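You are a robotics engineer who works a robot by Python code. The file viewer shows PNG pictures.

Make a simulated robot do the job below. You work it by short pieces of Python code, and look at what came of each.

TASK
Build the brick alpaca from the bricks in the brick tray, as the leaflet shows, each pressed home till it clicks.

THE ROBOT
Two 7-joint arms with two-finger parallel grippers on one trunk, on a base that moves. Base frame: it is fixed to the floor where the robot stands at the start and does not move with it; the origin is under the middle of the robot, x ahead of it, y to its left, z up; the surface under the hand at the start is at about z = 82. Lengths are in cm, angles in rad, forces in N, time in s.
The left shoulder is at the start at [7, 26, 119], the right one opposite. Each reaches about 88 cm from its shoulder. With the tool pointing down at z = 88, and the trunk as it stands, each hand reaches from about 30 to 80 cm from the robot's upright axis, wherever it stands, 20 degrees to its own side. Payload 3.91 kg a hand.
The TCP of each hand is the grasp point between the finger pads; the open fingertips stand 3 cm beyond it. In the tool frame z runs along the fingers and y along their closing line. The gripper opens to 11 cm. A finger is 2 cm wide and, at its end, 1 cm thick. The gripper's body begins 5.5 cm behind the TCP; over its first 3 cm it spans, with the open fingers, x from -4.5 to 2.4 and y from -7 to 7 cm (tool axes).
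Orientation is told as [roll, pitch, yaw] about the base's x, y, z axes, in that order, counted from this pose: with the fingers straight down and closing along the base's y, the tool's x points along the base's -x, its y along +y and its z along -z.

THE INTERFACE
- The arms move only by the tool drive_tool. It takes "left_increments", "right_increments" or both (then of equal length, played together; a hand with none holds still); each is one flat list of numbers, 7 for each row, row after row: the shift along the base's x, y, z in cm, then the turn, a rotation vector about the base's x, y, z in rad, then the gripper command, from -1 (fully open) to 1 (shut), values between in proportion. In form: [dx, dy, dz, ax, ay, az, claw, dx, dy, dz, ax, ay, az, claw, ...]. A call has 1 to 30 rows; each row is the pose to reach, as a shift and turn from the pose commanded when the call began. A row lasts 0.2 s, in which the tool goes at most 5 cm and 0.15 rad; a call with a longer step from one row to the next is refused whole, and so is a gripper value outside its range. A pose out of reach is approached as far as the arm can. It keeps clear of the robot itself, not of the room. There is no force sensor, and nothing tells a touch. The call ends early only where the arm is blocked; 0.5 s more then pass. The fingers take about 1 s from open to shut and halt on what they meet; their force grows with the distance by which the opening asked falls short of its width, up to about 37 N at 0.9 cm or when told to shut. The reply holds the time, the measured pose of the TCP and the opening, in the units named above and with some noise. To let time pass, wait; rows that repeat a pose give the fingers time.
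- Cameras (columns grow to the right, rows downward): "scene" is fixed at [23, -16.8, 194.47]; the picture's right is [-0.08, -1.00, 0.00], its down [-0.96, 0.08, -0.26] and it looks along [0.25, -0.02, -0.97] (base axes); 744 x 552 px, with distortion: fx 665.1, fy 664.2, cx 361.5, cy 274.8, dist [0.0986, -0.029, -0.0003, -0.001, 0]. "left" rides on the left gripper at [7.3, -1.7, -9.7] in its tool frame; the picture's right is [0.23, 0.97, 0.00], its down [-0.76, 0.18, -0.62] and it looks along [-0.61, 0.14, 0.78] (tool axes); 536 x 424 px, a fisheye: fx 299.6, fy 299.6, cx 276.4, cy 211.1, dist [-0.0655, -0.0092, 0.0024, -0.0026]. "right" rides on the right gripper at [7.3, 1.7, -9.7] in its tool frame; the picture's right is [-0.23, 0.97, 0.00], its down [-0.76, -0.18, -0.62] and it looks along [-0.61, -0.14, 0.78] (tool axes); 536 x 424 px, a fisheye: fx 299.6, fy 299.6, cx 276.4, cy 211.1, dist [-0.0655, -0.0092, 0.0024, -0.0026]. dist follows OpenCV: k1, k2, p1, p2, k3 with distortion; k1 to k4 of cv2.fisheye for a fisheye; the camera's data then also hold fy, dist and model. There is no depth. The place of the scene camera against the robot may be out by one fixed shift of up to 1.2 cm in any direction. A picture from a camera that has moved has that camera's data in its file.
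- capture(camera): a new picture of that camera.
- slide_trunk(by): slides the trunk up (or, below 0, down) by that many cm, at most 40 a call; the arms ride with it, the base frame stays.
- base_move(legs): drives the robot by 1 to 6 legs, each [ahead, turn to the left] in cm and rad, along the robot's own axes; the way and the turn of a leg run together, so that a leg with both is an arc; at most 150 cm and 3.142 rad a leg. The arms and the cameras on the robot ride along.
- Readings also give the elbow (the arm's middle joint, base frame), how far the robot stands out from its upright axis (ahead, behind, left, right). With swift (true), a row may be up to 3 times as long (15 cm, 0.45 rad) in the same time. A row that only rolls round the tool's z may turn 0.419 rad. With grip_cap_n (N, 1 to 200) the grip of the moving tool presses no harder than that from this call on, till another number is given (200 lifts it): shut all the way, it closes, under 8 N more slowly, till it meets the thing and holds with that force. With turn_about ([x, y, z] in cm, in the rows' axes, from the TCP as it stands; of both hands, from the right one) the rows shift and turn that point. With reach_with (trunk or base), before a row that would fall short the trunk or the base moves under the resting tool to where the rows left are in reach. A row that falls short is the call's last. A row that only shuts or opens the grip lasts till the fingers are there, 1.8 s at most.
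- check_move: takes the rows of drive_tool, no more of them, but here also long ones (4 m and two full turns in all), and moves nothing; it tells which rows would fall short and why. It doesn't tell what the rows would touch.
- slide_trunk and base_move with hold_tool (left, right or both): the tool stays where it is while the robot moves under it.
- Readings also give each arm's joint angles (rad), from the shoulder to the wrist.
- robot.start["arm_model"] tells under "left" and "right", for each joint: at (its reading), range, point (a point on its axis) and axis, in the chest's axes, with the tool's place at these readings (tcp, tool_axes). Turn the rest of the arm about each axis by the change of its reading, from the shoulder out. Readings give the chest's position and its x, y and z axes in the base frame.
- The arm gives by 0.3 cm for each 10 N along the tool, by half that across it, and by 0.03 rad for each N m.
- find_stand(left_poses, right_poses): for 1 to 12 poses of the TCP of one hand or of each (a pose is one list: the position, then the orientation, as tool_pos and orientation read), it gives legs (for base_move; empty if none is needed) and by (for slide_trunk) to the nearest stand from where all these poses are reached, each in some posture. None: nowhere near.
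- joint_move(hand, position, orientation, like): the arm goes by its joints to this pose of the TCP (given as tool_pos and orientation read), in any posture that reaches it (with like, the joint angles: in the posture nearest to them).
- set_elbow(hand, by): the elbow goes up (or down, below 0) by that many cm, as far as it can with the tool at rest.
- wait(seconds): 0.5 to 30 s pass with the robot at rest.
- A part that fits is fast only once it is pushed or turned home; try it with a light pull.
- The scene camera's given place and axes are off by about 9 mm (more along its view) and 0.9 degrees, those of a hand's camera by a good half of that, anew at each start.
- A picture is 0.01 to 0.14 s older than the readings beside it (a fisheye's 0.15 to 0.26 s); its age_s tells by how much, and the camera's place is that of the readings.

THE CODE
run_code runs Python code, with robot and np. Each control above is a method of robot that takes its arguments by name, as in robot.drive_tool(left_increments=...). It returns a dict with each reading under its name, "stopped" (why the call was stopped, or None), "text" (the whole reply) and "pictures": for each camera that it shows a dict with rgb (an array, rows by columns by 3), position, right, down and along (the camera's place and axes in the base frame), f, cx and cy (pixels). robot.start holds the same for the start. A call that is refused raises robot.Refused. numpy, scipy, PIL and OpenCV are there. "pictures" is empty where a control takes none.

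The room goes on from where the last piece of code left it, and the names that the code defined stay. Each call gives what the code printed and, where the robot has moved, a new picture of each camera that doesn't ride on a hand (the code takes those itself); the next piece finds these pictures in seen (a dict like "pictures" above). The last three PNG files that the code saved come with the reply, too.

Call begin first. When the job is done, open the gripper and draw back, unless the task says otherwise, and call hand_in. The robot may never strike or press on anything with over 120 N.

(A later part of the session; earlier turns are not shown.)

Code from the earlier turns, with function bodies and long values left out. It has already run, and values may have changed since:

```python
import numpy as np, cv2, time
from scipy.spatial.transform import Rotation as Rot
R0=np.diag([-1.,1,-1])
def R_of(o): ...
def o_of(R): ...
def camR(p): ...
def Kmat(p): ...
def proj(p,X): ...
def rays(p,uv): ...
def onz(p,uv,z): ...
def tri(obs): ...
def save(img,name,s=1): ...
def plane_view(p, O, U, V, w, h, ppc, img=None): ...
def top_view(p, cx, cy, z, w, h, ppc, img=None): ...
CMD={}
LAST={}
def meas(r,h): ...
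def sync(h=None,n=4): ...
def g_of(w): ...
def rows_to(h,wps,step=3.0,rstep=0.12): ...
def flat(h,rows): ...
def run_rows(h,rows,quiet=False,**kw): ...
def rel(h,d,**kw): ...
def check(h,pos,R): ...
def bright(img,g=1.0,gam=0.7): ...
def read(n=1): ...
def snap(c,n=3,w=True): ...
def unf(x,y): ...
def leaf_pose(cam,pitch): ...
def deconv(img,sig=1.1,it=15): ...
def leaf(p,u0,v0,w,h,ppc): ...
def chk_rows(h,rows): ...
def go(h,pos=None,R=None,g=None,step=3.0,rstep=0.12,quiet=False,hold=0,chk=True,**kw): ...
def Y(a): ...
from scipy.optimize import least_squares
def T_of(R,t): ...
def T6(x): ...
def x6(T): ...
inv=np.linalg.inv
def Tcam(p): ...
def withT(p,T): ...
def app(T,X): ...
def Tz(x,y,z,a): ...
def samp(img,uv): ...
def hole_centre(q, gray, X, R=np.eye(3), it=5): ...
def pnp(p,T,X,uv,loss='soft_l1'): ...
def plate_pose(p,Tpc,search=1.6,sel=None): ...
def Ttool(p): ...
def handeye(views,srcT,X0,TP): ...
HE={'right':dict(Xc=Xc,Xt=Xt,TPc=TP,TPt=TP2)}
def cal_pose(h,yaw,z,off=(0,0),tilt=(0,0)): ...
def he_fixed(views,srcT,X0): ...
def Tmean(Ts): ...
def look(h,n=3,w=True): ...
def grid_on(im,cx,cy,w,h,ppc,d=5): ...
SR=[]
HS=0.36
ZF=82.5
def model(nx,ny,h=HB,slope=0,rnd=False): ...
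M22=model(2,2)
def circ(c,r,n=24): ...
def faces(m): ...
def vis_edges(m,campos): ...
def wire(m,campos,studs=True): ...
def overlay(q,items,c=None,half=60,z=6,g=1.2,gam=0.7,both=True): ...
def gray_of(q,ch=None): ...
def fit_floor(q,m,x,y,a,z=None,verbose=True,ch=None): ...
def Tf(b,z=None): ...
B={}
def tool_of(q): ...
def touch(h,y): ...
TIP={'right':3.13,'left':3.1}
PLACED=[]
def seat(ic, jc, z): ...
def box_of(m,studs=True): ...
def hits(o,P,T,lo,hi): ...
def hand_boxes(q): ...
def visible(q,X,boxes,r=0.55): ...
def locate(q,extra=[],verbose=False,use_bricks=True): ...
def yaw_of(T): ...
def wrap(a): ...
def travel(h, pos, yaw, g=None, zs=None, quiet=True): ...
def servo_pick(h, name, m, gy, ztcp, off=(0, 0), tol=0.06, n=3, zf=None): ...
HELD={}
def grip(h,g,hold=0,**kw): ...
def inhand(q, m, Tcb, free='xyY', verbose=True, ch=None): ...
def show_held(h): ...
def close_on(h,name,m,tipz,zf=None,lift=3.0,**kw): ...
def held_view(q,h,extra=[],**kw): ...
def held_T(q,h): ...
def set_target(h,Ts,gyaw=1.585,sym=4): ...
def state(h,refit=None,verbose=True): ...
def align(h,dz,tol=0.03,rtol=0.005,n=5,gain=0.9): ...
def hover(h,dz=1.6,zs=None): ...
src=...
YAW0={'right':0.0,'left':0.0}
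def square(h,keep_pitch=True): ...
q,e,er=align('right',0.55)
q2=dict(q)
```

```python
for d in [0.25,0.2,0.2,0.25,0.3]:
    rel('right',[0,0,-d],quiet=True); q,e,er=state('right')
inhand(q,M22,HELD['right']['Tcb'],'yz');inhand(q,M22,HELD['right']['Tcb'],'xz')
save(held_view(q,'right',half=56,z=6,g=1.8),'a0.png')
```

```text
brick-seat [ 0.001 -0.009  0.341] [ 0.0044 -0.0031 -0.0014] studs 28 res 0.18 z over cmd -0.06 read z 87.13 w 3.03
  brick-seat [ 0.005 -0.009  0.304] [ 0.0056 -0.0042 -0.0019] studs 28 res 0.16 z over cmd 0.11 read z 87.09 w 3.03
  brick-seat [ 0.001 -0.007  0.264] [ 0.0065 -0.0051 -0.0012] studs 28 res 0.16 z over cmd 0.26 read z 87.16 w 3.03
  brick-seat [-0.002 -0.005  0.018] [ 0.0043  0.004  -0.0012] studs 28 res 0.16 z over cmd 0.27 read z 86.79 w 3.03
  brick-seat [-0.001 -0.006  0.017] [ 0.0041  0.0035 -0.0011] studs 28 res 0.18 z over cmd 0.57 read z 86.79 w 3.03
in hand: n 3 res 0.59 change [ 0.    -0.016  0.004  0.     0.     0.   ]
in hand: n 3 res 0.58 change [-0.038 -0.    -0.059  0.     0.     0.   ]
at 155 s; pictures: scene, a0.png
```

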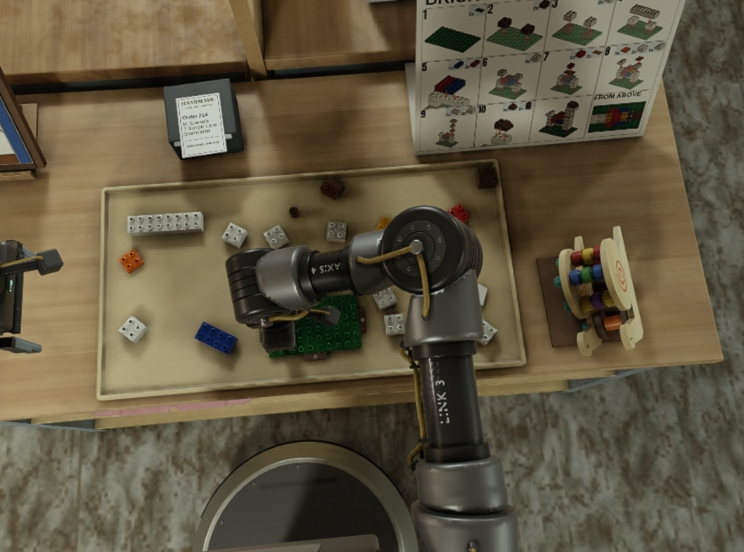

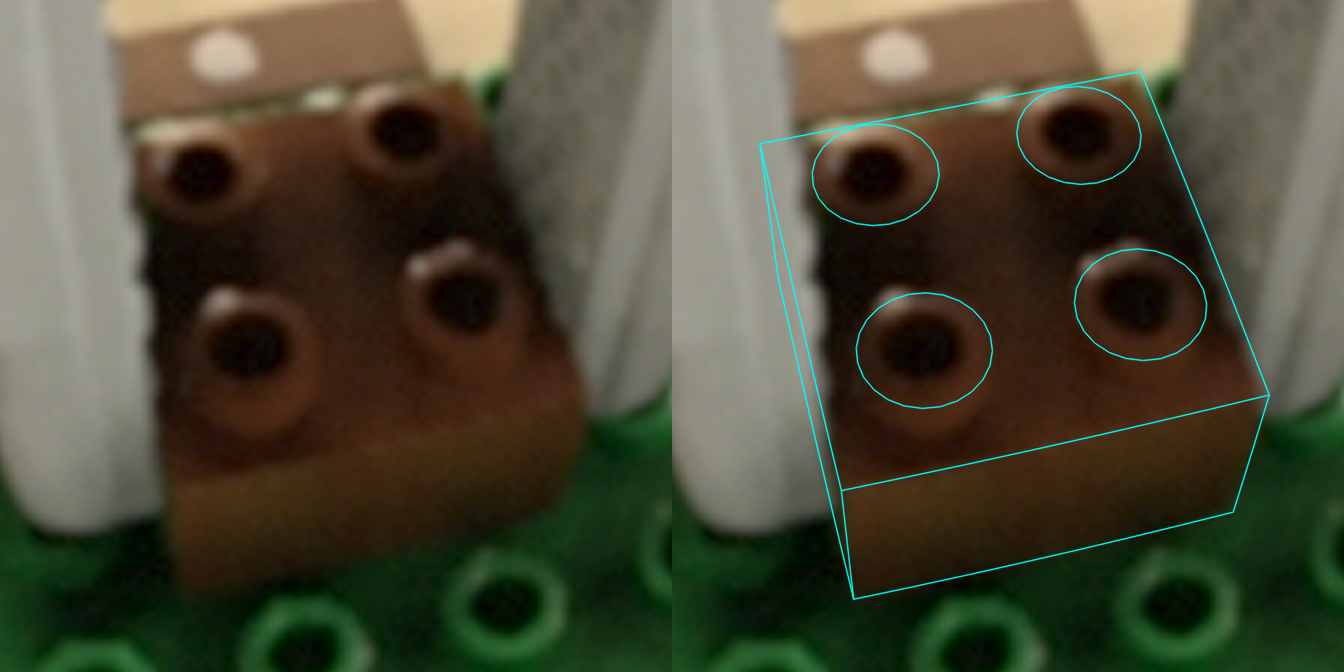

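```python
rel('right',[0,0,0.65],quiet=True); q,e,er=state('right')
rel('right',[0,0,0.2],quiet=True); q,e,er=state('right')
rel('right',[0,0,-0.2],quiet=True)
src = r'''
def release(h,w=5.0,up=3.0):
    H=HELD[h]; grip(h,g_of(w),hold=1); PLACED.append((H['name'],H['Ts'],H['m'])); del HELD[h]
    rel(h,[0,0,up],quiet=True,step=1.0)
def verify(h,k=-1,free='z',q=None):
    n,T,m=PLACED[k]
    if q is None: q=look(h)
    P=list(PLACED); PLACED.pop(k)
    try: q=locate(q,[(inv(Tcam(q))@T,m)])
    finally: PLACED[:]=P
    print('check',n,'studs',q['n'],end=' '); inhand(q,m,inv(Tcam(q))@T,free); return q
'''
open('/workdir/h5.py','a').write(src); exec(src)
release('right'); q=verify('right',free='xzY')
save(overlay(q,[(PLACED[-1][1],M22)],half=56,z=6,g=1.8),'a0.png')
```

```text
brick-seat [-0.002 -0.006  0.02 ] [ 0.0043  0.004  -0.001 ] studs 28 res 0.17 z over cmd -0.08 read z 86.79 w 3.03
  brick-seat [-0.002 -0.007  0.021] [ 0.0041  0.0045 -0.001 ] studs 28 res 0.16 z over cmd -0.28 read z 86.94 w 3.03
check br1 studs 28 in hand: n 4 res 0.20 change [ 0.014  0.    -0.018 -0.     0.    -0.007]
at 160 s; pictures: scene, a0.png
```

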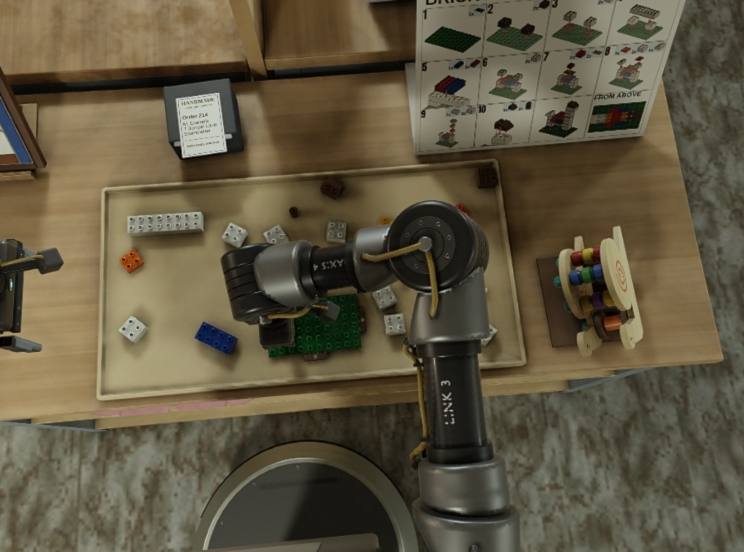

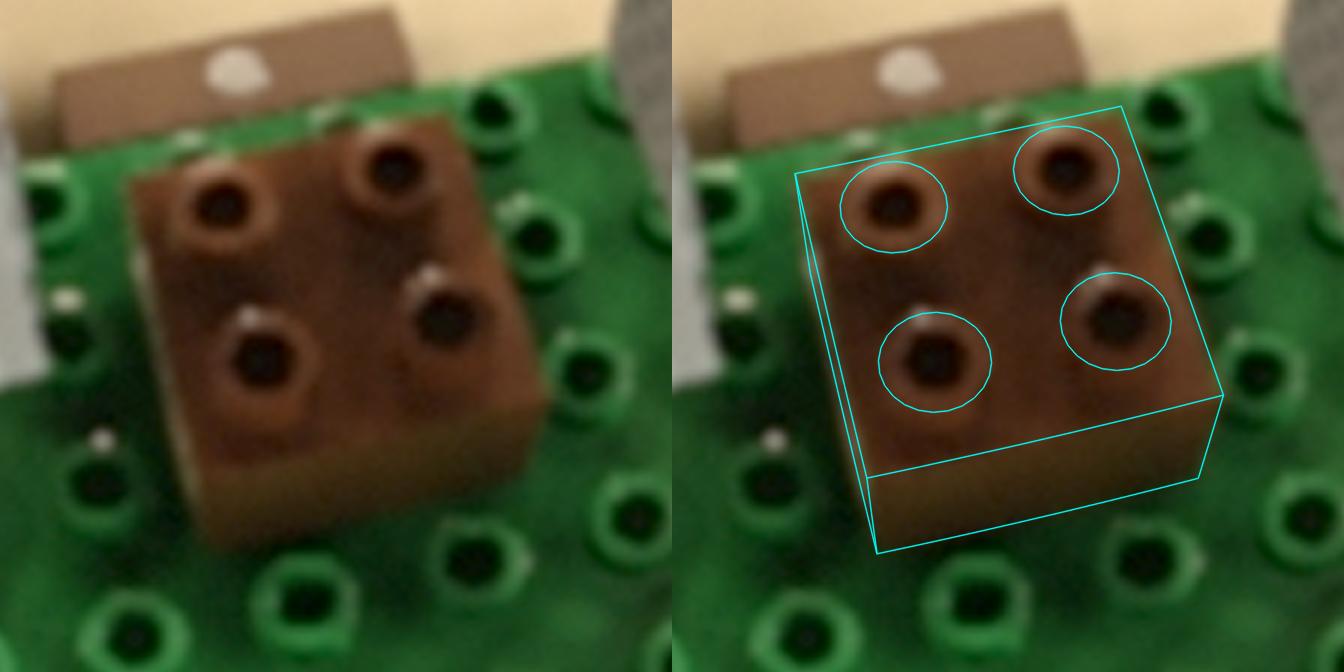

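```python
b=B['br2']; travel('right',[b[0]-2,b[1]+1,92],1.57,g=g_of(6)); C1=look('right',5)
travel('right',[b[0]-1,b[1],92],0.0,zs=92); C2=look('right',5)
for c in (C1,C2): fit_floor(c,M22,*b)
save(overlay(C1,[(Tf(b),M22)],half=80,z=4,g=1.5),'a0.png'); save(overlay(C2,[(Tf(b),M22)],half=80,z=4,g=1.5),'a1.png')
save(np.vstack([np.hstack([grid_on(bright(top_view(c,69.5,-42.5,z,10,10,45),1.4),69.5,-42.5,10,10,45,1) for c in (C1,C2,SR[3])]) for z in (82.5,84.0)]),'a2.png')
print(C1['position'],C2['position'],SR[3]['position'])
```

```text
fit x 69.79 y -43.05 yaw -0.009 score 0.64 n 4/4 res 0.008 scale 1.006
fit x 69.65 y -43.14 yaw -0.025 score 0.62 n 4/4 res 0.013 scale 1.000
[ 65.4660554  -49.17928856 101.36504166] [ 61.47449079 -40.9228876  101.32242693] [ 57.36592665 -39.71167588 107.15681089]
at 169 s; pictures: scene, a0.png, a1.png, a2.png
```

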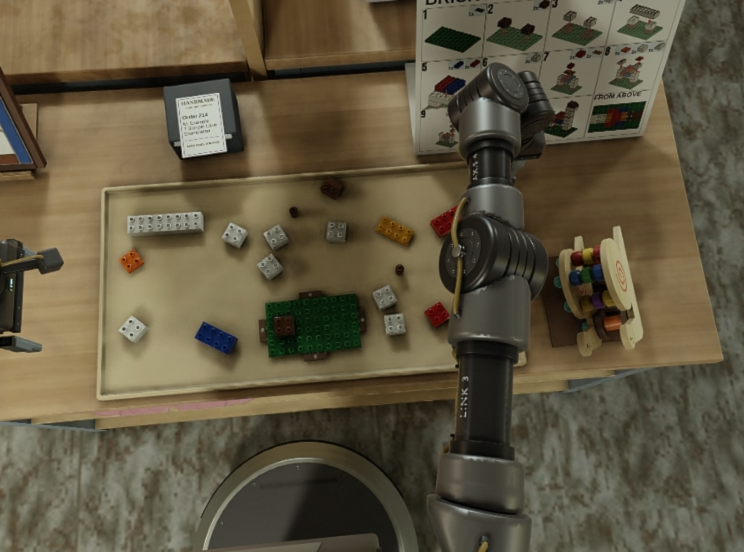

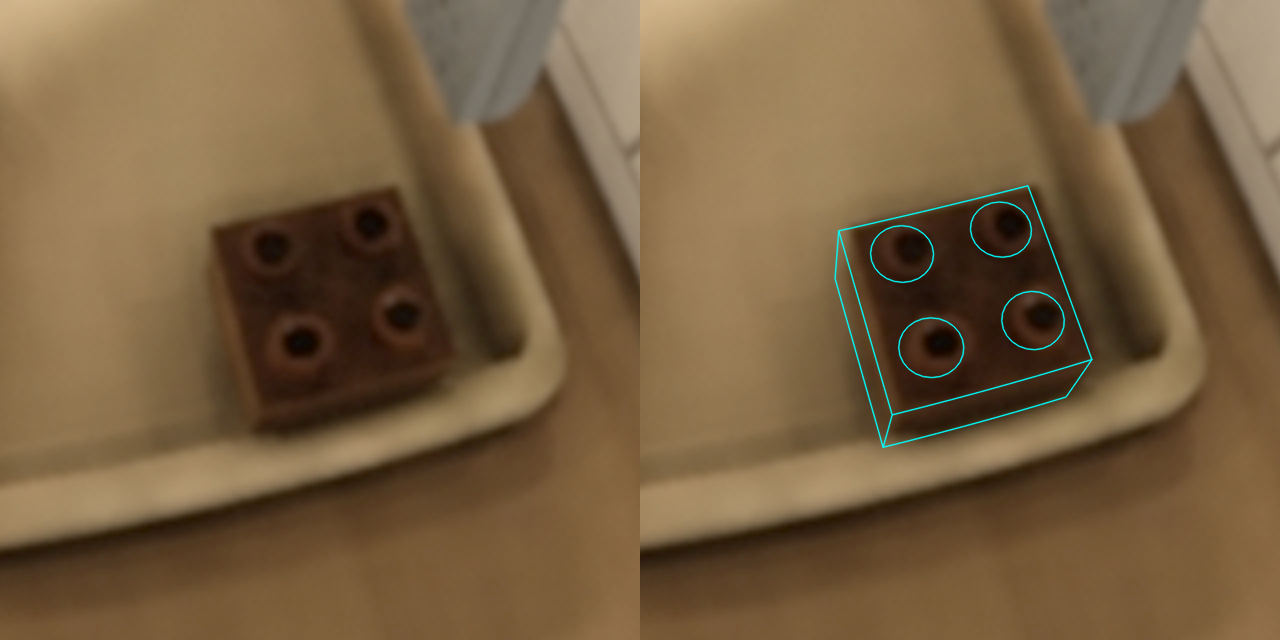

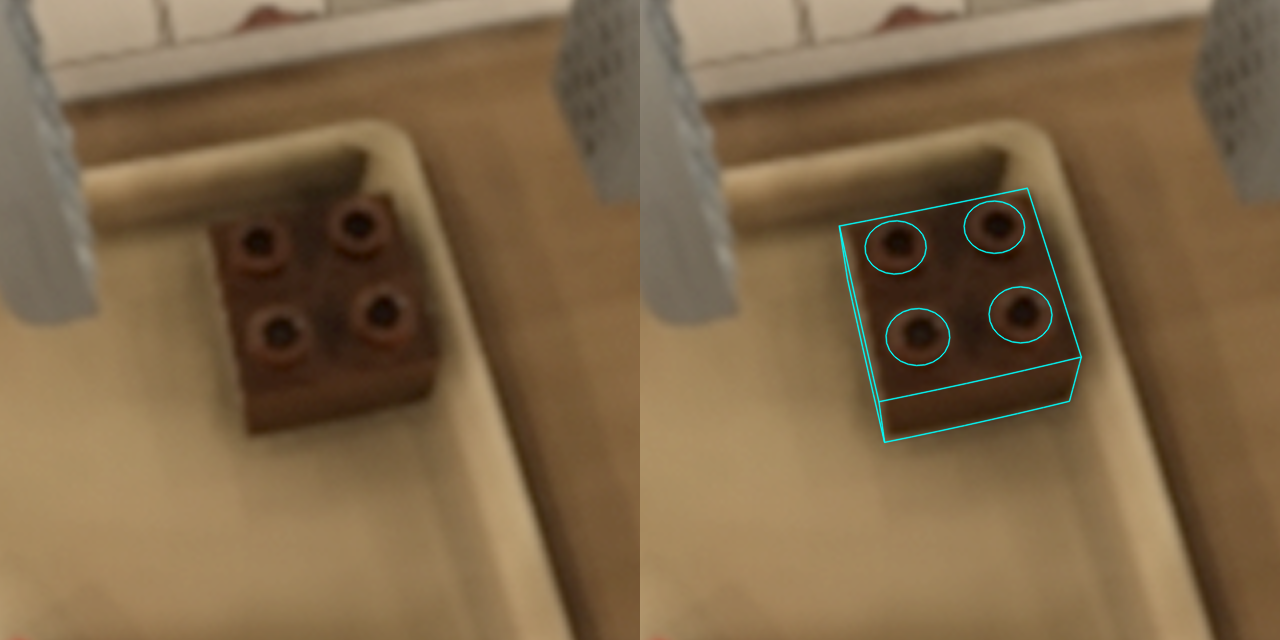

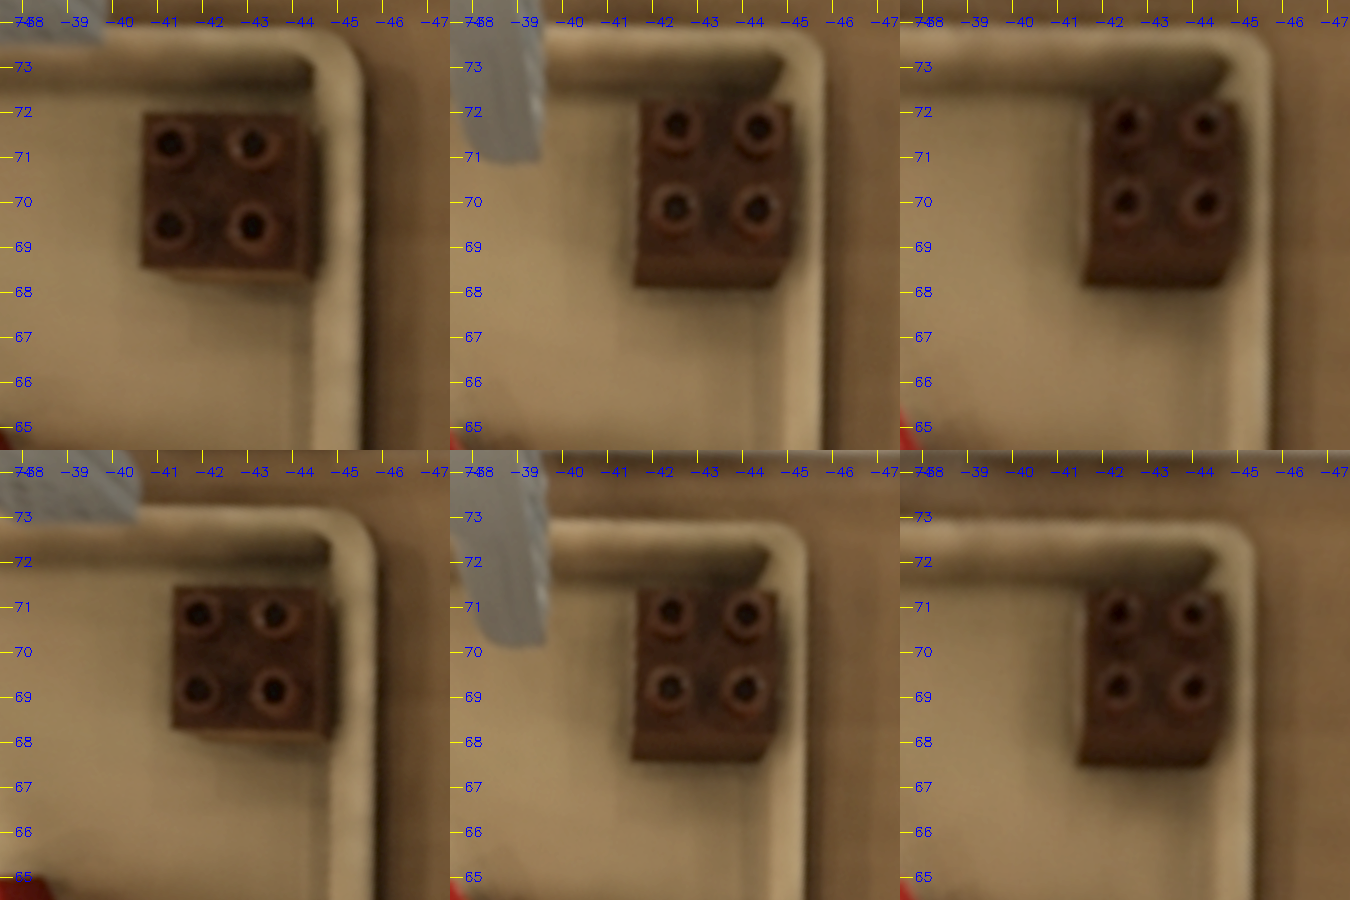

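```python
B['br2']=np.array([69.72,-43.1,-0.012]); b=B['br2']
travel('right',[b[0],b[1],90],1.56,g=g_of(4.6),zs=92)
q=servo_pick('right','br2',M22,np.pi/2,88.6)
q=close_on('right','br2',M22,1.38,lift=0)
rel('right',[-0.1,0.15,2.5],quiet=True,step=0.6); q=look('right'); inhand(q,M22,HELD['right']['Tcb'],'xyY')
save(held_view(q,'right',half=80,z=4,g=1.5),'a0.png')
```

```text
right hand would fall short: row 5, 6, 7, 8, 9, 10, 11, 12, 13, 14, 15, 16 (row 5: joint 3 at its end (1 is at the shoulder); short by 0.3 cm and 0.105 rad; another posture of the arm reaches the last pose; with reach_with the robot looks for a place from which the rows are in reach)
Traceback (most recent call last):
  File "code33", line 3, in <module>
    travel('right',[b[0],b[1],90],1.56,g=g_of(4.6),zs=92)
    ~~~~~~^^^^^^^^^^^^^^^^^^^^^^^^^^^^^^^^^^^^^^^^^^^^^^^
RuntimeError: not in reach; nothing moved
at 169 s; pictures: scene
```

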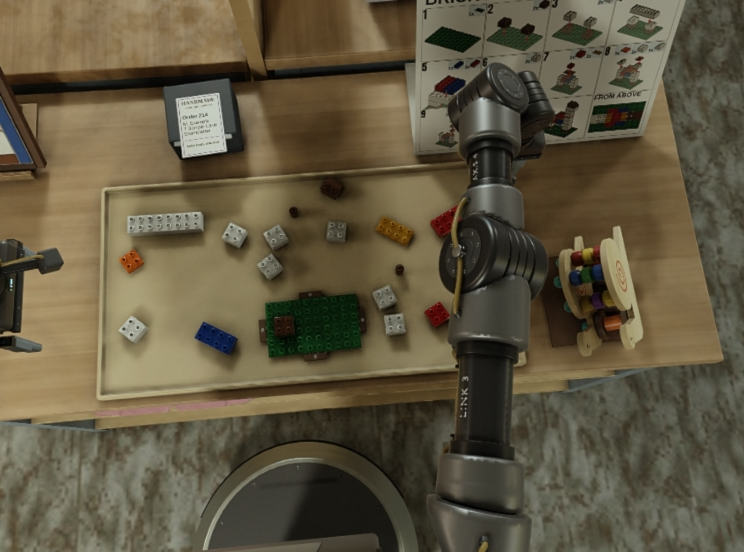

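```python
print(LAST['r']['text'])
print(check('right',[b[0],b[1],87],Y(-0.012)))
print(check('right',[b[0]+0.3,b[1]-0.3,90],Y(-0.012)))
```

```text
t: 169.3
left_tool_pos: [47.92, 27.87, 105.24]
left_orientation: [0.003, 0.002, 1.566]
left_width: 11.02
left_joint angles: [2.257, 0.621, -2.187, 2.012, -1.175, 0.415, -1.841]
left_elbow: [33.08, 45.97, 138.17]
right_tool_pos: [68.61, -43.15, 91.85]
right_orientation: [0.001, 0.001, 0.004]
right_width: 6.02
right_joint angles: [1.632, 0.264, -2.557, 0.372, -1.162, 0.909, 1.843]
right_elbow: [43.99, -34.09, 118.91]
trunk travel left (down, up): [-70.0, 24.0]
robot x, y, heading: [-0.18, -0.16, 0.005]
stands out: [73.5, 28.4, 53.9, 48.7]
chest position: [0.03, -0.12, 119.22]
chest axes: [[1.0, 0.0, -0.0001], [0.0, 1.0, 0.0001], [0.0001, -0.0001, 1.0]]
right hand would fall short: row 1 (row 1: joint 3 at its end (1 is at the shoulder); short by 3.4 cm and 0.0 rad; another posture of the arm reaches the last pose; with reach_with the robot looks for a place from which the rows are in reach)
right hand would fall short: row 1 (row 1: joint 3 at its end (1 is at the shoulder); short by 2.2 cm and 0.017 rad; another posture of the arm reaches the last pose; with reach_with the robot looks for a place from which the rows are in reach)
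at 169 s; pictures: scene
```

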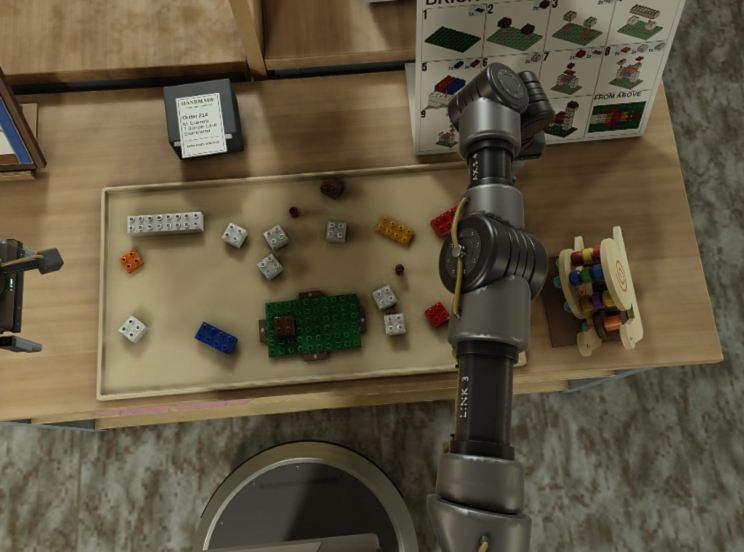

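```python
go('right',[60,-41,103],Y(0.3))
r=robot.slide_trunk(by=-9); print(r['text']); sync()
print(check('right',[b[0],b[1],87],Y(-0.012)))
print(check('right',[b[0],b[1],87],Y(1.56)))
```

```text
right at [ 60.14 -40.89 102.93] [-0.005 -0.006  0.3  ] w 6.02 err [ 0.14  0.11 -0.07] [-0.003 -0.007 -0.   ] t 170.7
t: 172.3
left_tool_pos: [47.89, 27.81, 96.32]
left_orientation: [0.001, 0.002, 1.566]
left_width: 11.02
left_joint angles: [2.257, 0.623, -2.182, 2.012, -1.18, 0.419, -1.843]
left_elbow: [32.8, 46.01, 129.02]
right_tool_pos: [60.02, -40.89, 93.89]
right_orientation: [-0.004, -0.005, 0.301]
right_width: 6.02
right_joint angles: [2.049, 0.627, -2.218, 1.286, -1.339, 0.459, 1.861]
right_elbow: [36.45, -46.55, 122.89]
trunk travel left (down, up): [-61.0, 33.0]
robot x, y, heading: [-0.18, -0.16, 0.005]
stands out: [65.3, 28.4, 53.9, 54.4]
chest position: [-0.19, -0.06, 110.13]
chest axes: [[1.0, 0.0, 0.0004], [0.0, 1.0, 0.0], [-0.0004, 0.0, 1.0]]
right hand would fall short: row 2 (row 2: joint 3 at its end (1 is at the shoulder); short by 1.6 cm and 0.035 rad; another posture of the arm reaches the last pose; with reach_with the robot looks for a place from which the rows are in reach)
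right hand would fall short: row 5 (row 5: joint 3 at its end (1 is at the shoulder); short by 1.6 cm and 0.157 rad; another posture of the arm reaches the last pose; with reach_with the robot looks for a place from which the rows are in reach)
at 173 s; pictures: scene
```

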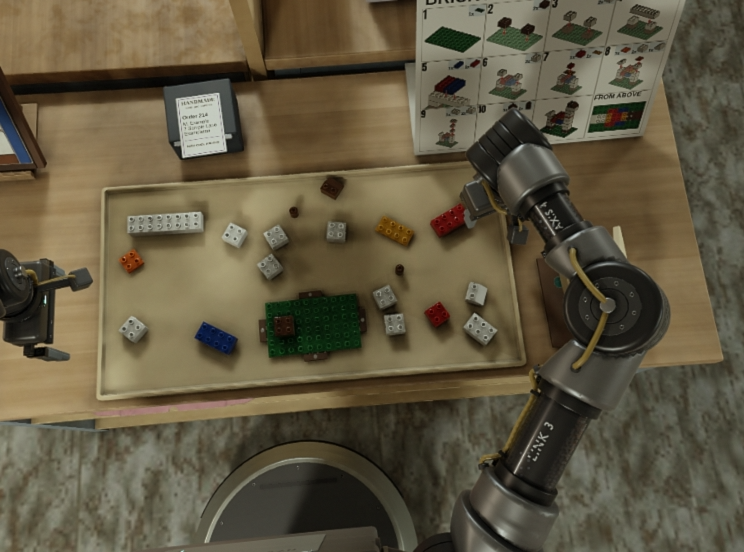

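```python
src = r'''
AM=robot.start['arm_model']
def fk(h,q,chest):
    m=AM[h]; T=np.eye(4); el=None
    for k in range(7):
        R=Rot.from_rotvec(np.array(m['axis'][k])*(q[k]-m['at'][k])).as_matrix(); p=np.array(m['point'][k])
        if k==3: el=app(T,p)[0]+chest
        T=T@T_of(R,p-R@p)
    T=T@T_of(np.array(m['tool_axes']).T,m['tcp']); T[:3,3]+=chest; return T,el
def ik(h,pos,R,chest,q0,w=0.01):
    lo,hi=np.array(AM[h]['range']).T
    def f(q):
        T,_=fk(h,q,chest); return np.r_[T[:3,3]-pos,20*Rot.from_matrix(T[:3,:3]@R.T).as_rotvec(),w*(q-q0)]
    s=least_squares(f,np.clip(q0,lo+1e-3,hi-1e-3),bounds=(lo,hi)); return s.x,np.linalg.norm(s.fun[:6]),fk(h,s.x,chest)[1]
'''
open('/workdir/h5.py','a').write(src); exec(src)
r=read(); ch=np.array(r['chest position']); q0=np.array(r['right_joint angles'])
print(fk('right',q0,ch)[0][:3,3],r['right_tool_pos'])
for yaw in (0,1.56):
  for pitch in (0,-0.1,-0.2):
    R=Rot.from_euler('y',pitch).as_matrix()@Y(yaw); tip=np.array([b[0],b[1],84.0]); pos=tip-3.13*R[:,2]
    s=ik('right',pos,R,ch,q0); print(yaw,pitch,s[0].round(2),round(s[1],2),s[2].round(1),chk_rows('right',rows_to('right',[(pos,R,0)],1.0,0.1))[:110])
```

```text
[ 59.90636648 -40.92517319  94.02022235] [60.05, -40.91, 93.82]
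0 0 [ 1.73  0.28 -2.57  0.45 -1.17  0.9   1.87] 0.73 [ 43.6 -34.8 113.4] right hand would fall short: row 11, 12 (row 11: joint 3 at its end (1 is at the shoulder); short by 0.6 cm an
0 -0.1 [ 1.8   0.41 -2.37  0.7  -1.12  0.64  1.96] 0.0 [ 42.1 -39.  116. ] every row is in reach
0 -0.2 [ 1.82  0.55 -2.19  0.93 -1.1   0.37  2.03] 0.0 [ 39.8 -43.7 116.7] every row is in reach
1.56 0 [ 1.73  0.28 -2.57  0.45 -1.17  0.9   0.31] 0.72 [ 43.6 -34.8 113.4] right hand would fall short: row 12, 13 (row 12: joint 3 at its end (1 is at the shoulder); short by 0.8 cm an
1.56 -0.1 [ 1.86  0.4  -2.57  0.83 -0.92  0.72  0.59] 0.0 [ 41.6 -39.3 117.9] every row is in reach
1.56 -0.2 [ 1.94  0.49 -2.56  1.05 -0.78  0.54  0.72] 0.0 [ 39.7 -42.4 120. ] every row is in reach
at 173 s; pictures: scene
```

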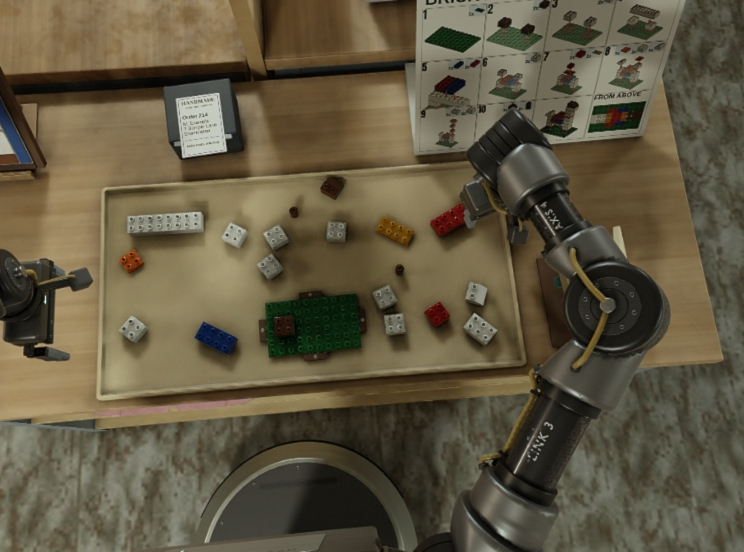

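```python
Rl=Rot.from_euler('y',-0.12).as_matrix()@Y(-0.012)
def tip_of(q): return app(tool_of(q),[0,0,TIP[q['hand']]])[0]
go('right',np.array([b[0],b[1],88.5])-3.13*Rl[:,2],Rl,g=g_of(4.6),step=1.5)
for zt in (85.6,85.6,83.95):
    q=look('right'); B['br2']=b=fit_floor(q,M22,*b); e=np.array([b[0],b[1],zt])-tip_of(q); print(e.round(2)); rel('right',e,step=0.8,quiet=True)
q=look('right'); print(tip_of(q).round(2),'over cmd',(tool_of(q)[:3,3]-CMD['right'][0]).round(2)); fit_floor(q,M22,*b)
grip('right',1.0); q=look('right'); b=fit_floor(q,M22,*b); print(q['w'],tip_of(q).round(2))
HELD['right']=dict(name='br2',m=M22,Tcb=inv(Tcam(q))@Tf(b)); show_held('right')
rel('right',[-0.15,0.2,2.5],quiet=True,step=0.6); q=look('right'); inhand(q,M22,HELD['right']['Tcb'],'xyY')
save(held_view(q,'right',half=80,z=4,g=1.5),'a0.png')
```

```text
right at [ 69.51 -43.17  91.56] [ 0.003 -0.116 -0.012] w 4.64 err [ 0.16 -0.07 -0.05] [0.002 0.004 0.   ] t 175.2
fit x 69.75 y -43.13 yaw -0.021 score 0.68 n 4/4 res 0.008 scale 1.010
[-0.05  0.01 -2.93]
fit x 69.69 y -43.06 yaw -0.019 score 0.67 n 4/4 res 0.009 scale 0.994
[-0.05 -0.15 -0.02]
fit x 69.73 y -43.14 yaw -0.019 score 0.65 n 4/4 res 0.012 scale 1.006
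[ 0.09  0.04 -1.73]
[ 69.87 -43.06  83.92] over cmd [0.16 0.14 0.1 ]
fit x 69.82 y -43.05 yaw -0.011 score 0.65 n 4/4 res 0.009 scale 1.006
fit x 69.90 y -43.06 yaw -0.004 score 0.65 n 4/4 res 0.020 scale 1.021
3.01 [ 69.84 -43.07  83.94]
held br2 in tool axes [0.109 0.004 4.567] angles [-0.0008  0.1174  0.0067]
in hand: n 3 res 0.28 change [-0.004 -0.013  0.    -0.    -0.    -0.005]
at 184 s; pictures: scene, a0.png
```

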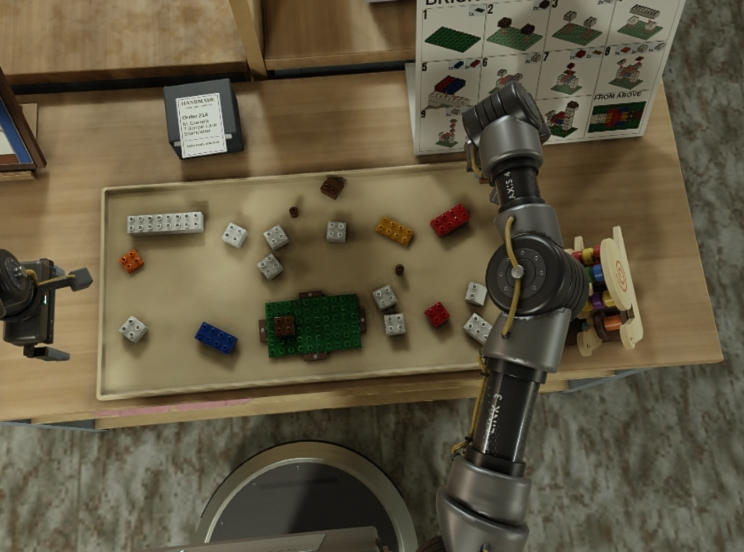

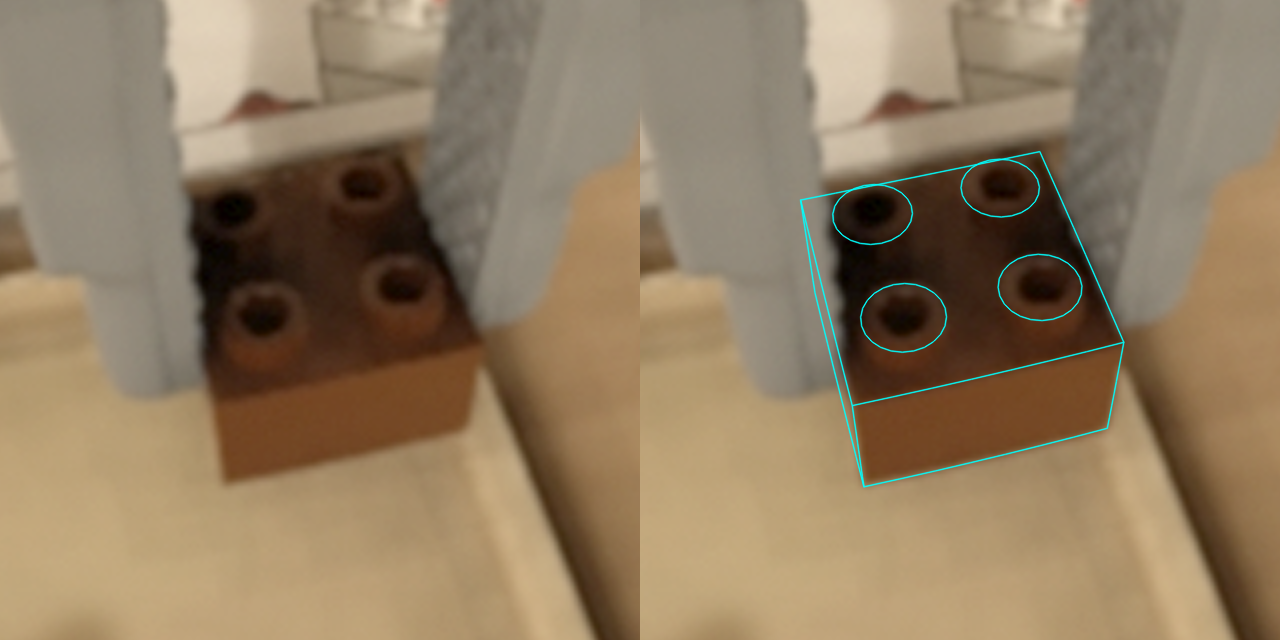

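```python
rel('right',[-4,1,2.5],quiet=True,step=1.5)
Rl2=Rot.from_euler('z',1.58).as_matrix()@Rl
go('right',[54,-32,93],Rl2,step=2)
r=robot.slide_trunk(by=9); sync()
go('right',[53.8,-32.3,88.5],step=2)
q=look('right'); H=HELD['right']; inhand(q,M22,H['Tcb'],'xyY'); Tb=held_T(q,'right'); print(Tb[:3,3].round(2),Rot.from_matrix(Tb[:3,:3]).as_euler('xyz').round(3))
rel('right',[0,0,ZF-0.08-Tb[2,3]],step=0.5,quiet=True); q=look('right'); Tb=held_T(q,'right'); print(Tb[:3,3].round(2))
grip('right',g_of(5.0),hold=1); del HELD['right']
B['br2']=np.array([Tb[0,3],Tb[1,3],wrap(yaw_of(Tb)-np.pi/2)]); b=B['br2']
rel('right',[0,0,2],quiet=True); go('right',[b[0],b[1],89],Y(b[2]+np.pi/2))
q=servo_pick('right','br2',M22,np.pi/2,88.6)
q=close_on('right','br2',M22,0.6)
save(held_view(q,'right',half=64,z=5,g=1.5),'a0.png')
```

```text
right at [ 54.1  -31.85  92.91] [ 0.003 -0.116  1.565] w 3.01 err [ 0.1   0.15 -0.09] [-0.004  0.002 -0.003] t 188.0
right at [ 53.73 -32.33  88.5 ] [ 0.004 -0.114  1.562] w 3.01 err [-0.07 -0.03  0.  ] [-0.    -0.001  0.002] t 192.2
in hand: n 4 res 0.87 change [-0.029 -0.041 -0.     0.     0.    -0.036]
[ 53.74 -31.92  83.94] [0.003 0.002 1.57 ]
[ 53.8  -31.92  82.55]
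right at [ 53.95 -32.08  89.15] [ 0.    -0.004  1.576] w 5.05 err [ 0.15 -0.16  0.15] [0.004 0.    0.006] t 196.5
fit x 53.81 y -32.06 yaw -0.026 score 0.72 n 4/4 res 0.020 scale 0.990
  err [-0.07 -0.04 -0.52] [-0.002 -0.001 -0.032]
fit x 53.81 y -32.10 yaw -0.009 score 0.71 n 4/4 res 0.010 scale 0.993
  err [ 0.   -0.03  0.08] [-0.003 -0.002  0.016]
fit x 53.75 y -31.98 yaw -0.035 score 0.71 n 4/4 res 0.015 scale 0.993
  err [ 0.02 -0.02 -0.09] [ 0.007  0.004 -0.023]
TCP z 86.30 (aim 86.23)
fit x 53.77 y -31.99 yaw -0.020 score 0.74 n 4/4 res 0.014 scale 1.001
width 3.01 TCP z 86.28
fit x 53.71 y -32.02 yaw -0.021 score 0.71 n 4/4 res 0.030 scale 0.996
held br2 in tool axes [ 0.053 -0.029  3.778] angles [ 0.0072  0.0045 -1.5805]
in hand: n 4 res 0.65 change [-0.001 -0.006  0.     0.    -0.    -0.007]
held br2 in tool axes [ 0.059 -0.028  3.778] angles [ 0.0072  0.0046 -1.5879]
in hand: n 3 res 0.58 change [ 0.005 -0.056  0.088  0.     0.    -0.026]
at 204 s; pictures: scene, a0.png
```

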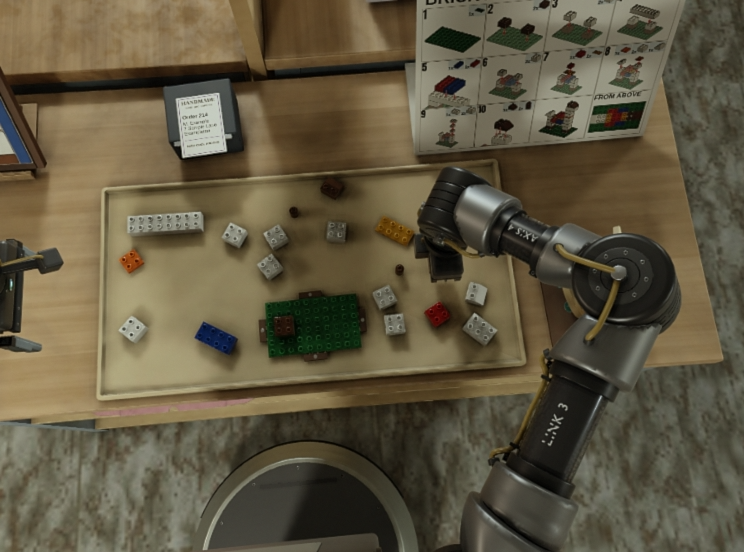

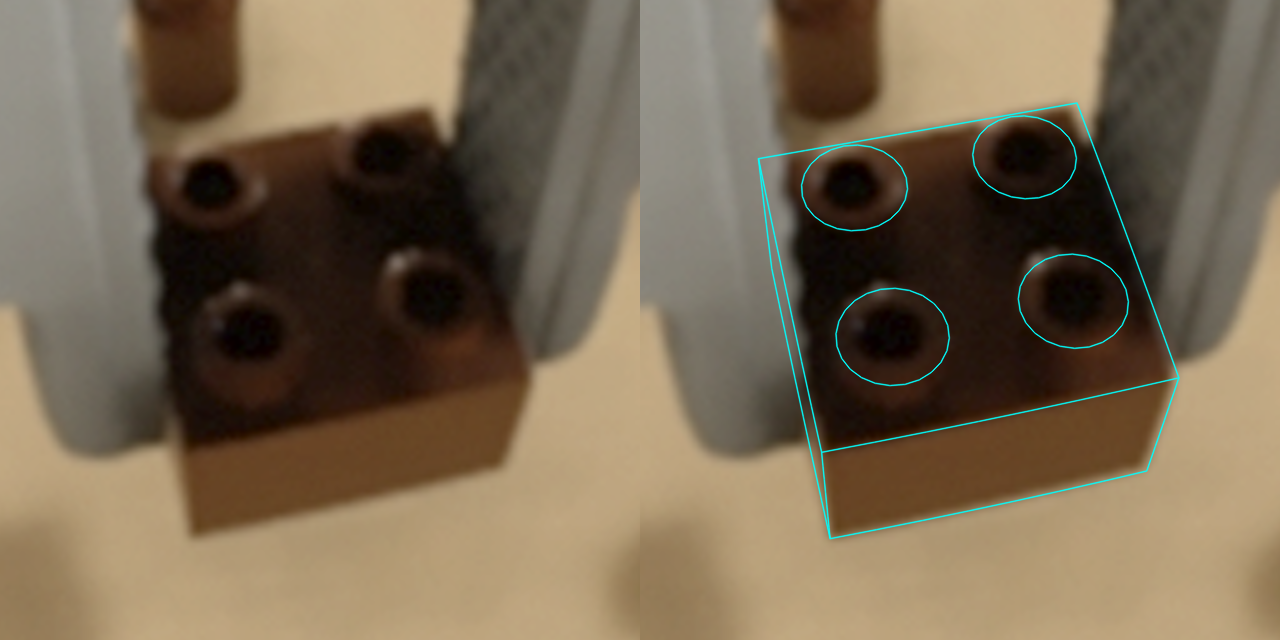

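```python
src = r'''
def press(h,fmax=32,extra=0.25,lat=0.09):
    # lowers in steps until the brick is at its seat; the load is taken from the arm's give
    q,e,er=state(h,verbose=False); base=tool_of(q)[2,3]-CMD[h][0][2]; first=True
    for k in range(14):
        d=max(0.15,e[2]-0.33) if first else 0.22; first=False
        rel(h,[0,0,-d],quiet=True); q,e,er=state(h,verbose=False); F=(tool_of(q)[2,3]-CMD[h][0][2]-base)/0.03
        print('  z %.3f xy'%e[2],e[:2].round(3),er.round(3),'F~%.0f'%F,'n',q['n'])
        if e[2]<0.11: break
        if np.abs(e[:2]).max()>lat and e[2]>0.2: print('  off line'); return False,q,base
        if F>fmax: print('  not seated'); return False,q,base
    rel(h,[0,0,-extra],quiet=True); q,e,er=state(h,verbose=False); F=(tool_of(q)[2,3]-CMD[h][0][2]-base)/0.03
    print('  z %.3f xy'%e[2],e[:2].round(3),er.round(3),'F~%.0f (last push)'%F)
    z0=e[2]; rel(h,[0,0,F*0.03+0.15],quiet=True); q,e,er=state(h,verbose=False); F=(tool_of(q)[2,3]-CMD[h][0][2]-base)/0.03
    print('  z %.3f xy'%e[2],e[:2].round(3),er.round(3),'F~%.0f (light pull)'%F)
    rel(h,[0,0,-0.15],quiet=True)
    return bool(abs(e[2]-z0)<0.05 and abs(e[2])<0.14),q,base
'''
open('/workdir/h5.py','a').write(src); exec(src)
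square('right'); HELD['right']['Tcb']=inhand(q,M22,HELD['right']['Tcb'],'xy'); show_held('right')
set_target('right',seat(7.5,2.5,0)); hover('right',1.3)
q,e,er=align('right',0.9,tol=0.08,n=2); q,e,er=align('right',0.55,tol=0.04)
ok,q,base=press('right'); print(ok)
save(held_view(q,'right',half=80,z=4,g=1.5),'a0.png')
```

```text
in hand: n 4 res 0.71 change [-0.003  0.009  0.    -0.     0.    -0.   ]
held br2 in tool axes [ 0.05  -0.034  3.778] angles [ 0.0072  0.     -1.5708]
tool at seat [ 45.48 -14.44  86.92] yaw 1.586
  brick-seat [-0.005  0.046  1.267] [0.0135 0.0026 0.0065] studs 13 res 0.27 z over cmd -0.03 read z 88.24 w 3.01
  brick-seat [0.035 0.005 0.929] [0.0027 0.001  0.0042] studs 13 res 0.24 z over cmd -0.00 read z 87.93 w 3.01
  brick-seat [0.033 0.021 0.927] [0.0033 0.0017 0.0047] studs 13 res 0.27 z over cmd -0.00 read z 87.93 w 3.01
  brick-seat [-0.058 -0.066  0.603] [ 0.0002  0.0033 -0.0033] studs 10 res 0.39 z over cmd 0.05 read z 87.50 w 3.01
  brick-seat [-0.037  0.008  0.504] [ 0.0002  0.0023 -0.004 ] studs 11 res 0.37 z over cmd 0.00 read z 87.39 w 3.01
  z 0.375 xy [-0.013  0.039] [-0.001  0.004 -0.005] F~1 n 13
  z 0.352 xy [-0.045  0.037] [-0.002 -0.001 -0.006] F~8 n 11
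  z 0.335 xy [-0.042  0.045] [-0.002 -0.006 -0.007] F~15 n 11
  z 0.332 xy [-0.044  0.048] [-0.003 -0.006 -0.006] F~22 n 11
  z 0.337 xy [-0.044  0.047] [-0.002 -0.008 -0.007] F~30 n 11
  z 0.308 xy [-0.056  0.049] [-0.001 -0.009 -0.006] F~36 n 11
  not seated
False
at 218 s; pictures: scene, a0.png
```

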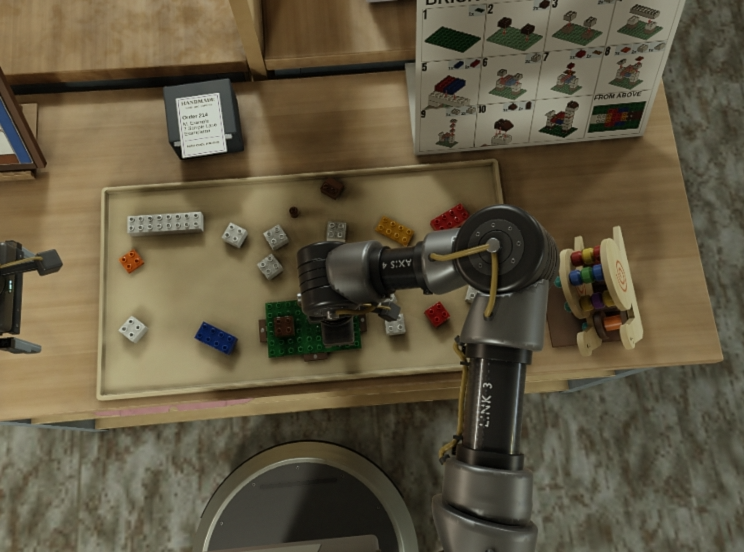

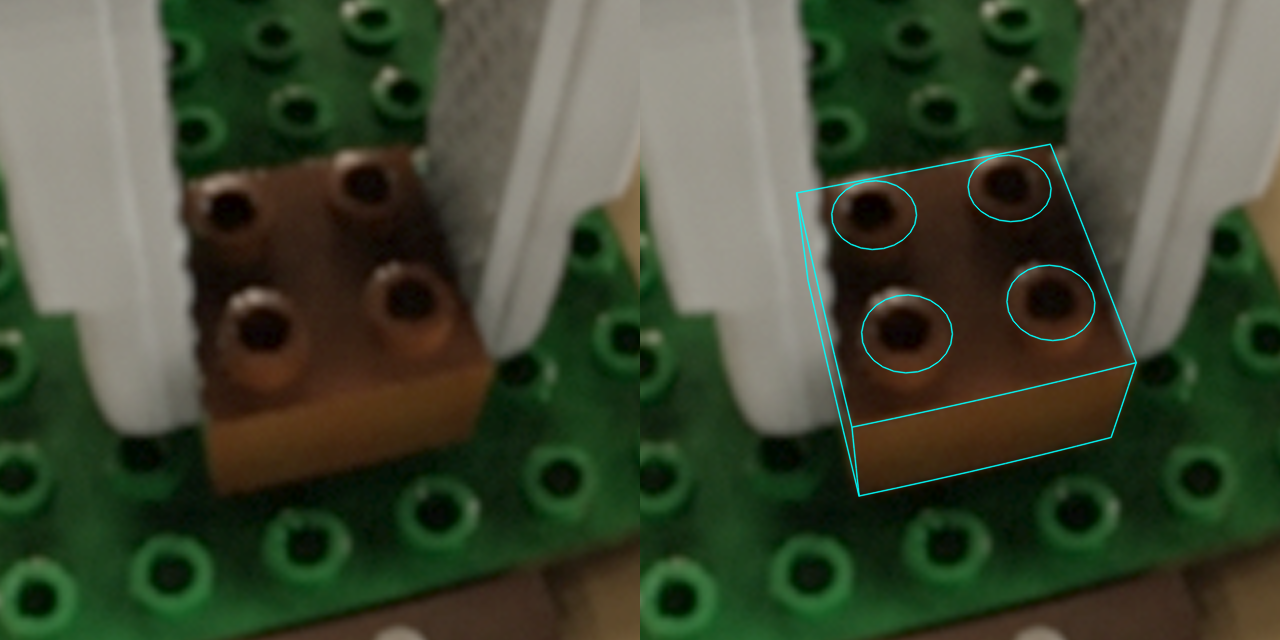

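```python
rel('right',[0,0,1.35],quiet=True,step=0.7); q,e,er=state('right')
src = r'''
def lin(q): 
    if 'lin' not in q: q['lin']=(q['rgb']/255.)**2.2
    return q['lin']
def edge_pts(q,m,T,boxes=[],span=3.5,step=0.18,mincon=0.06):
    # sub-pixel edges near the model's edges, found in linear light
    L=lin(q); out=[]; cp=app(inv(T),q['position'])[0]; s=np.arange(-span,span+.01,0.25)
    studb=[(T,np.array([x-.55,y-.55,z-HS]),np.array([x+.55,y+.55,z+.06])) for x,y,z in m['st']]
    for ei,(a,b,sil) in enumerate(vis_edges(m,cp)):
        ln=np.linalg.norm(b-a); 
        if ln<0.55: continue
        ts=np.arange(0.25,ln-0.2,step)/ln; P=a+np.outer(ts,b-a); W=app(T,P); ok=np.ones(len(P),bool)
        for o in [[0,0,0],[.15,0,0],[-.15,0,0],[0,.15,0],[0,-.15,0]]:
            for Tb,lo,hi in boxes+studb: ok&=~hits(q['position'],W+o,Tb,lo,hi)
        uv=proj(q,W); d=proj(q,app(T,P+(b-a)/ln*0.05))-uv; d/=np.linalg.norm(d,axis=1)[:,None]; n=np.c_[-d[:,1],d[:,0]]
        for k in np.where(ok)[0]:
            pr=np.mean([np.stack([samp(L[...,c],uv[k]+d[k]*w+np.outer(s,n[k])) for c in range(3)],1) for w in (-1,0,1)],0)
            if np.isnan(pr).any(): continue
            A,Bv=pr[:3].mean(0),pr[-3:].mean(0); sc=1/np.sqrt((A+Bv)/2+0.003); df=(Bv-A)*sc
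            if np.linalg.norm(df)<mincon: continue
            f=((pr-A)*sc)@df/(df@df)
            if f.min()<-0.2 or f.max()>1.2: continue
            gr=np.gradient(f,s)
            if gr.max()<0.24: continue
            x=s[-1]-np.trapezoid(f,s)
            out.append((P[k],uv[k]+n[k]*x,n[k],ei,x,min(1,np.linalg.norm(df)/0.2)))
    return out
def edge_fit(q,m,Tcb,free='xy',boxes=None,verbose=True):
    T=Tcam(q)@Tcb; idx=[{'x':0,'y':1,'z':2,'r':3,'p':4,'Y':5}[c] for c in free]
    boxes=hand_boxes(q) if boxes is None else boxes
    for it in range(3):
        E=edge_pts(q,m,T,boxes); P=np.array([e[0] for e in E]); uv=np.array([e[1] for e in E]); n=np.array([e[2] for e in E]); w=np.array([e[5] for e in E])
        def mk(v):
            x=np.zeros(6); x[idx]=v; return T@T6(x)
        s=least_squares(lambda v:np.r_[((proj(q,app(mk(v),P))-uv)*n).sum(1)*w,v*0.5],np.zeros(len(idx)),loss='soft_l1',f_scale=0.3); T=mk(s.x)
    new=inv(Tcam(q))@Tcb*0+inv(Tcam(q))@T
    if verbose:
        print('edges: n',len(E),'res %.2f'%s.fun.std(),'change',x6(inv(Tcb)@new).round(3))
    q['E']=E
    return new
def edge_report(q,m,Tcb,boxes=None):
    T=Tcam(q)@Tcb; E=edge_pts(q,m,T,hand_boxes(q) if boxes is None else boxes); c=proj(q,app(T,[0,0,m['h']/2]))[0]
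    for ei in sorted(set(e[3] for e in E)):
        F=[e for e in E if e[3]==ei]; sg=np.sign((F[0][1]-c)@F[0][2]); x=np.array([e[4] for e in F])*sg
        print('  edge at',np.mean([e[0] for e in F],0).round(1),'n',len(F),'outward px %.2f sd %.2f'%(np.median(x),x.std()),'first/last %.2f %.2f'%(x[:3].mean(),x[-3:].mean()))
'''
open('/workdir/h5.py','a').write(src); exec(src)
H=HELD['right']; q['rgb']=snap('right',8)['rgb']; q.pop('lin',None)
edge_report(q,M22,H['Tcb']); edge_fit(q,M22,H['Tcb'],'xy'); edge_fit(q,M22,H['Tcb'],'xyY'); edge_fit(q,M22,H['Tcb'],'xyzY'); inhand(q,M22,H['Tcb'],'xy')
print(Rot.from_matrix(held_T(q,'right')[:3,:3]).as_euler('xyz'))
save(held_view(q,'right',half=48,z=7,g=1.8),'a0.png')
im=bright(q['rgb'],1.4).copy(); im=cv2.resize(im,None,fx=2,fy=2,interpolation=cv2.INTER_CUBIC)
for u in proj(q,q['A']): cv2.circle(im,(int(u[0]*2+.5),int(u[1]*2+.5)),2,(255,0,255),-1)
save(im[::-1,::-1],'a1.png')
```

```text
brick-seat [ 0.052  0.077 -0.014] [ 0.0561 -0.0111 -0.0018] studs 11 res 0.45 z over cmd -0.60 read z 87.54 w 3.01
  edge at [-1.6 -1.1  0. ] n 2 outward px -0.60 sd 0.23 first/last -0.60 -0.60
  edge at [-1.6 -1.3  1.9] n 1 outward px 1.31 sd 0.00 first/last 1.31 1.31
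  edge at [-1.6 -1.6  1.2] n 6 outward px 0.72 sd 0.07 first/last 0.75 0.69
  edge at [ 1.6 -1.3  1.9] n 1 outward px -0.21 sd 0.00 first/last -0.21 -0.21
  edge at [-1.  -1.6  1.9] n 5 outward px -0.42 sd 0.28 first/last -0.49 -0.53
  edge at [ 1.6 -1.6  1.2] n 6 outward px -0.58 sd 0.18 first/last -0.75 -0.44
edges: n 22 res 0.29 change [-0.028  0.016 -0.     0.    -0.    -0.   ]
edges: n 21 res 0.27 change [-0.015  0.01  -0.     0.    -0.    -0.009]
edges: n 21 res 0.27 change [-0.011  0.015 -0.013  0.    -0.    -0.011]
in hand: n 3 res 0.44 change [ 0.01   0.026 -0.     0.    -0.    -0.   ]
[ 0.05589564 -0.01183553  0.01282553]
at 220 s; pictures: scene, a0.png, a1.png
```

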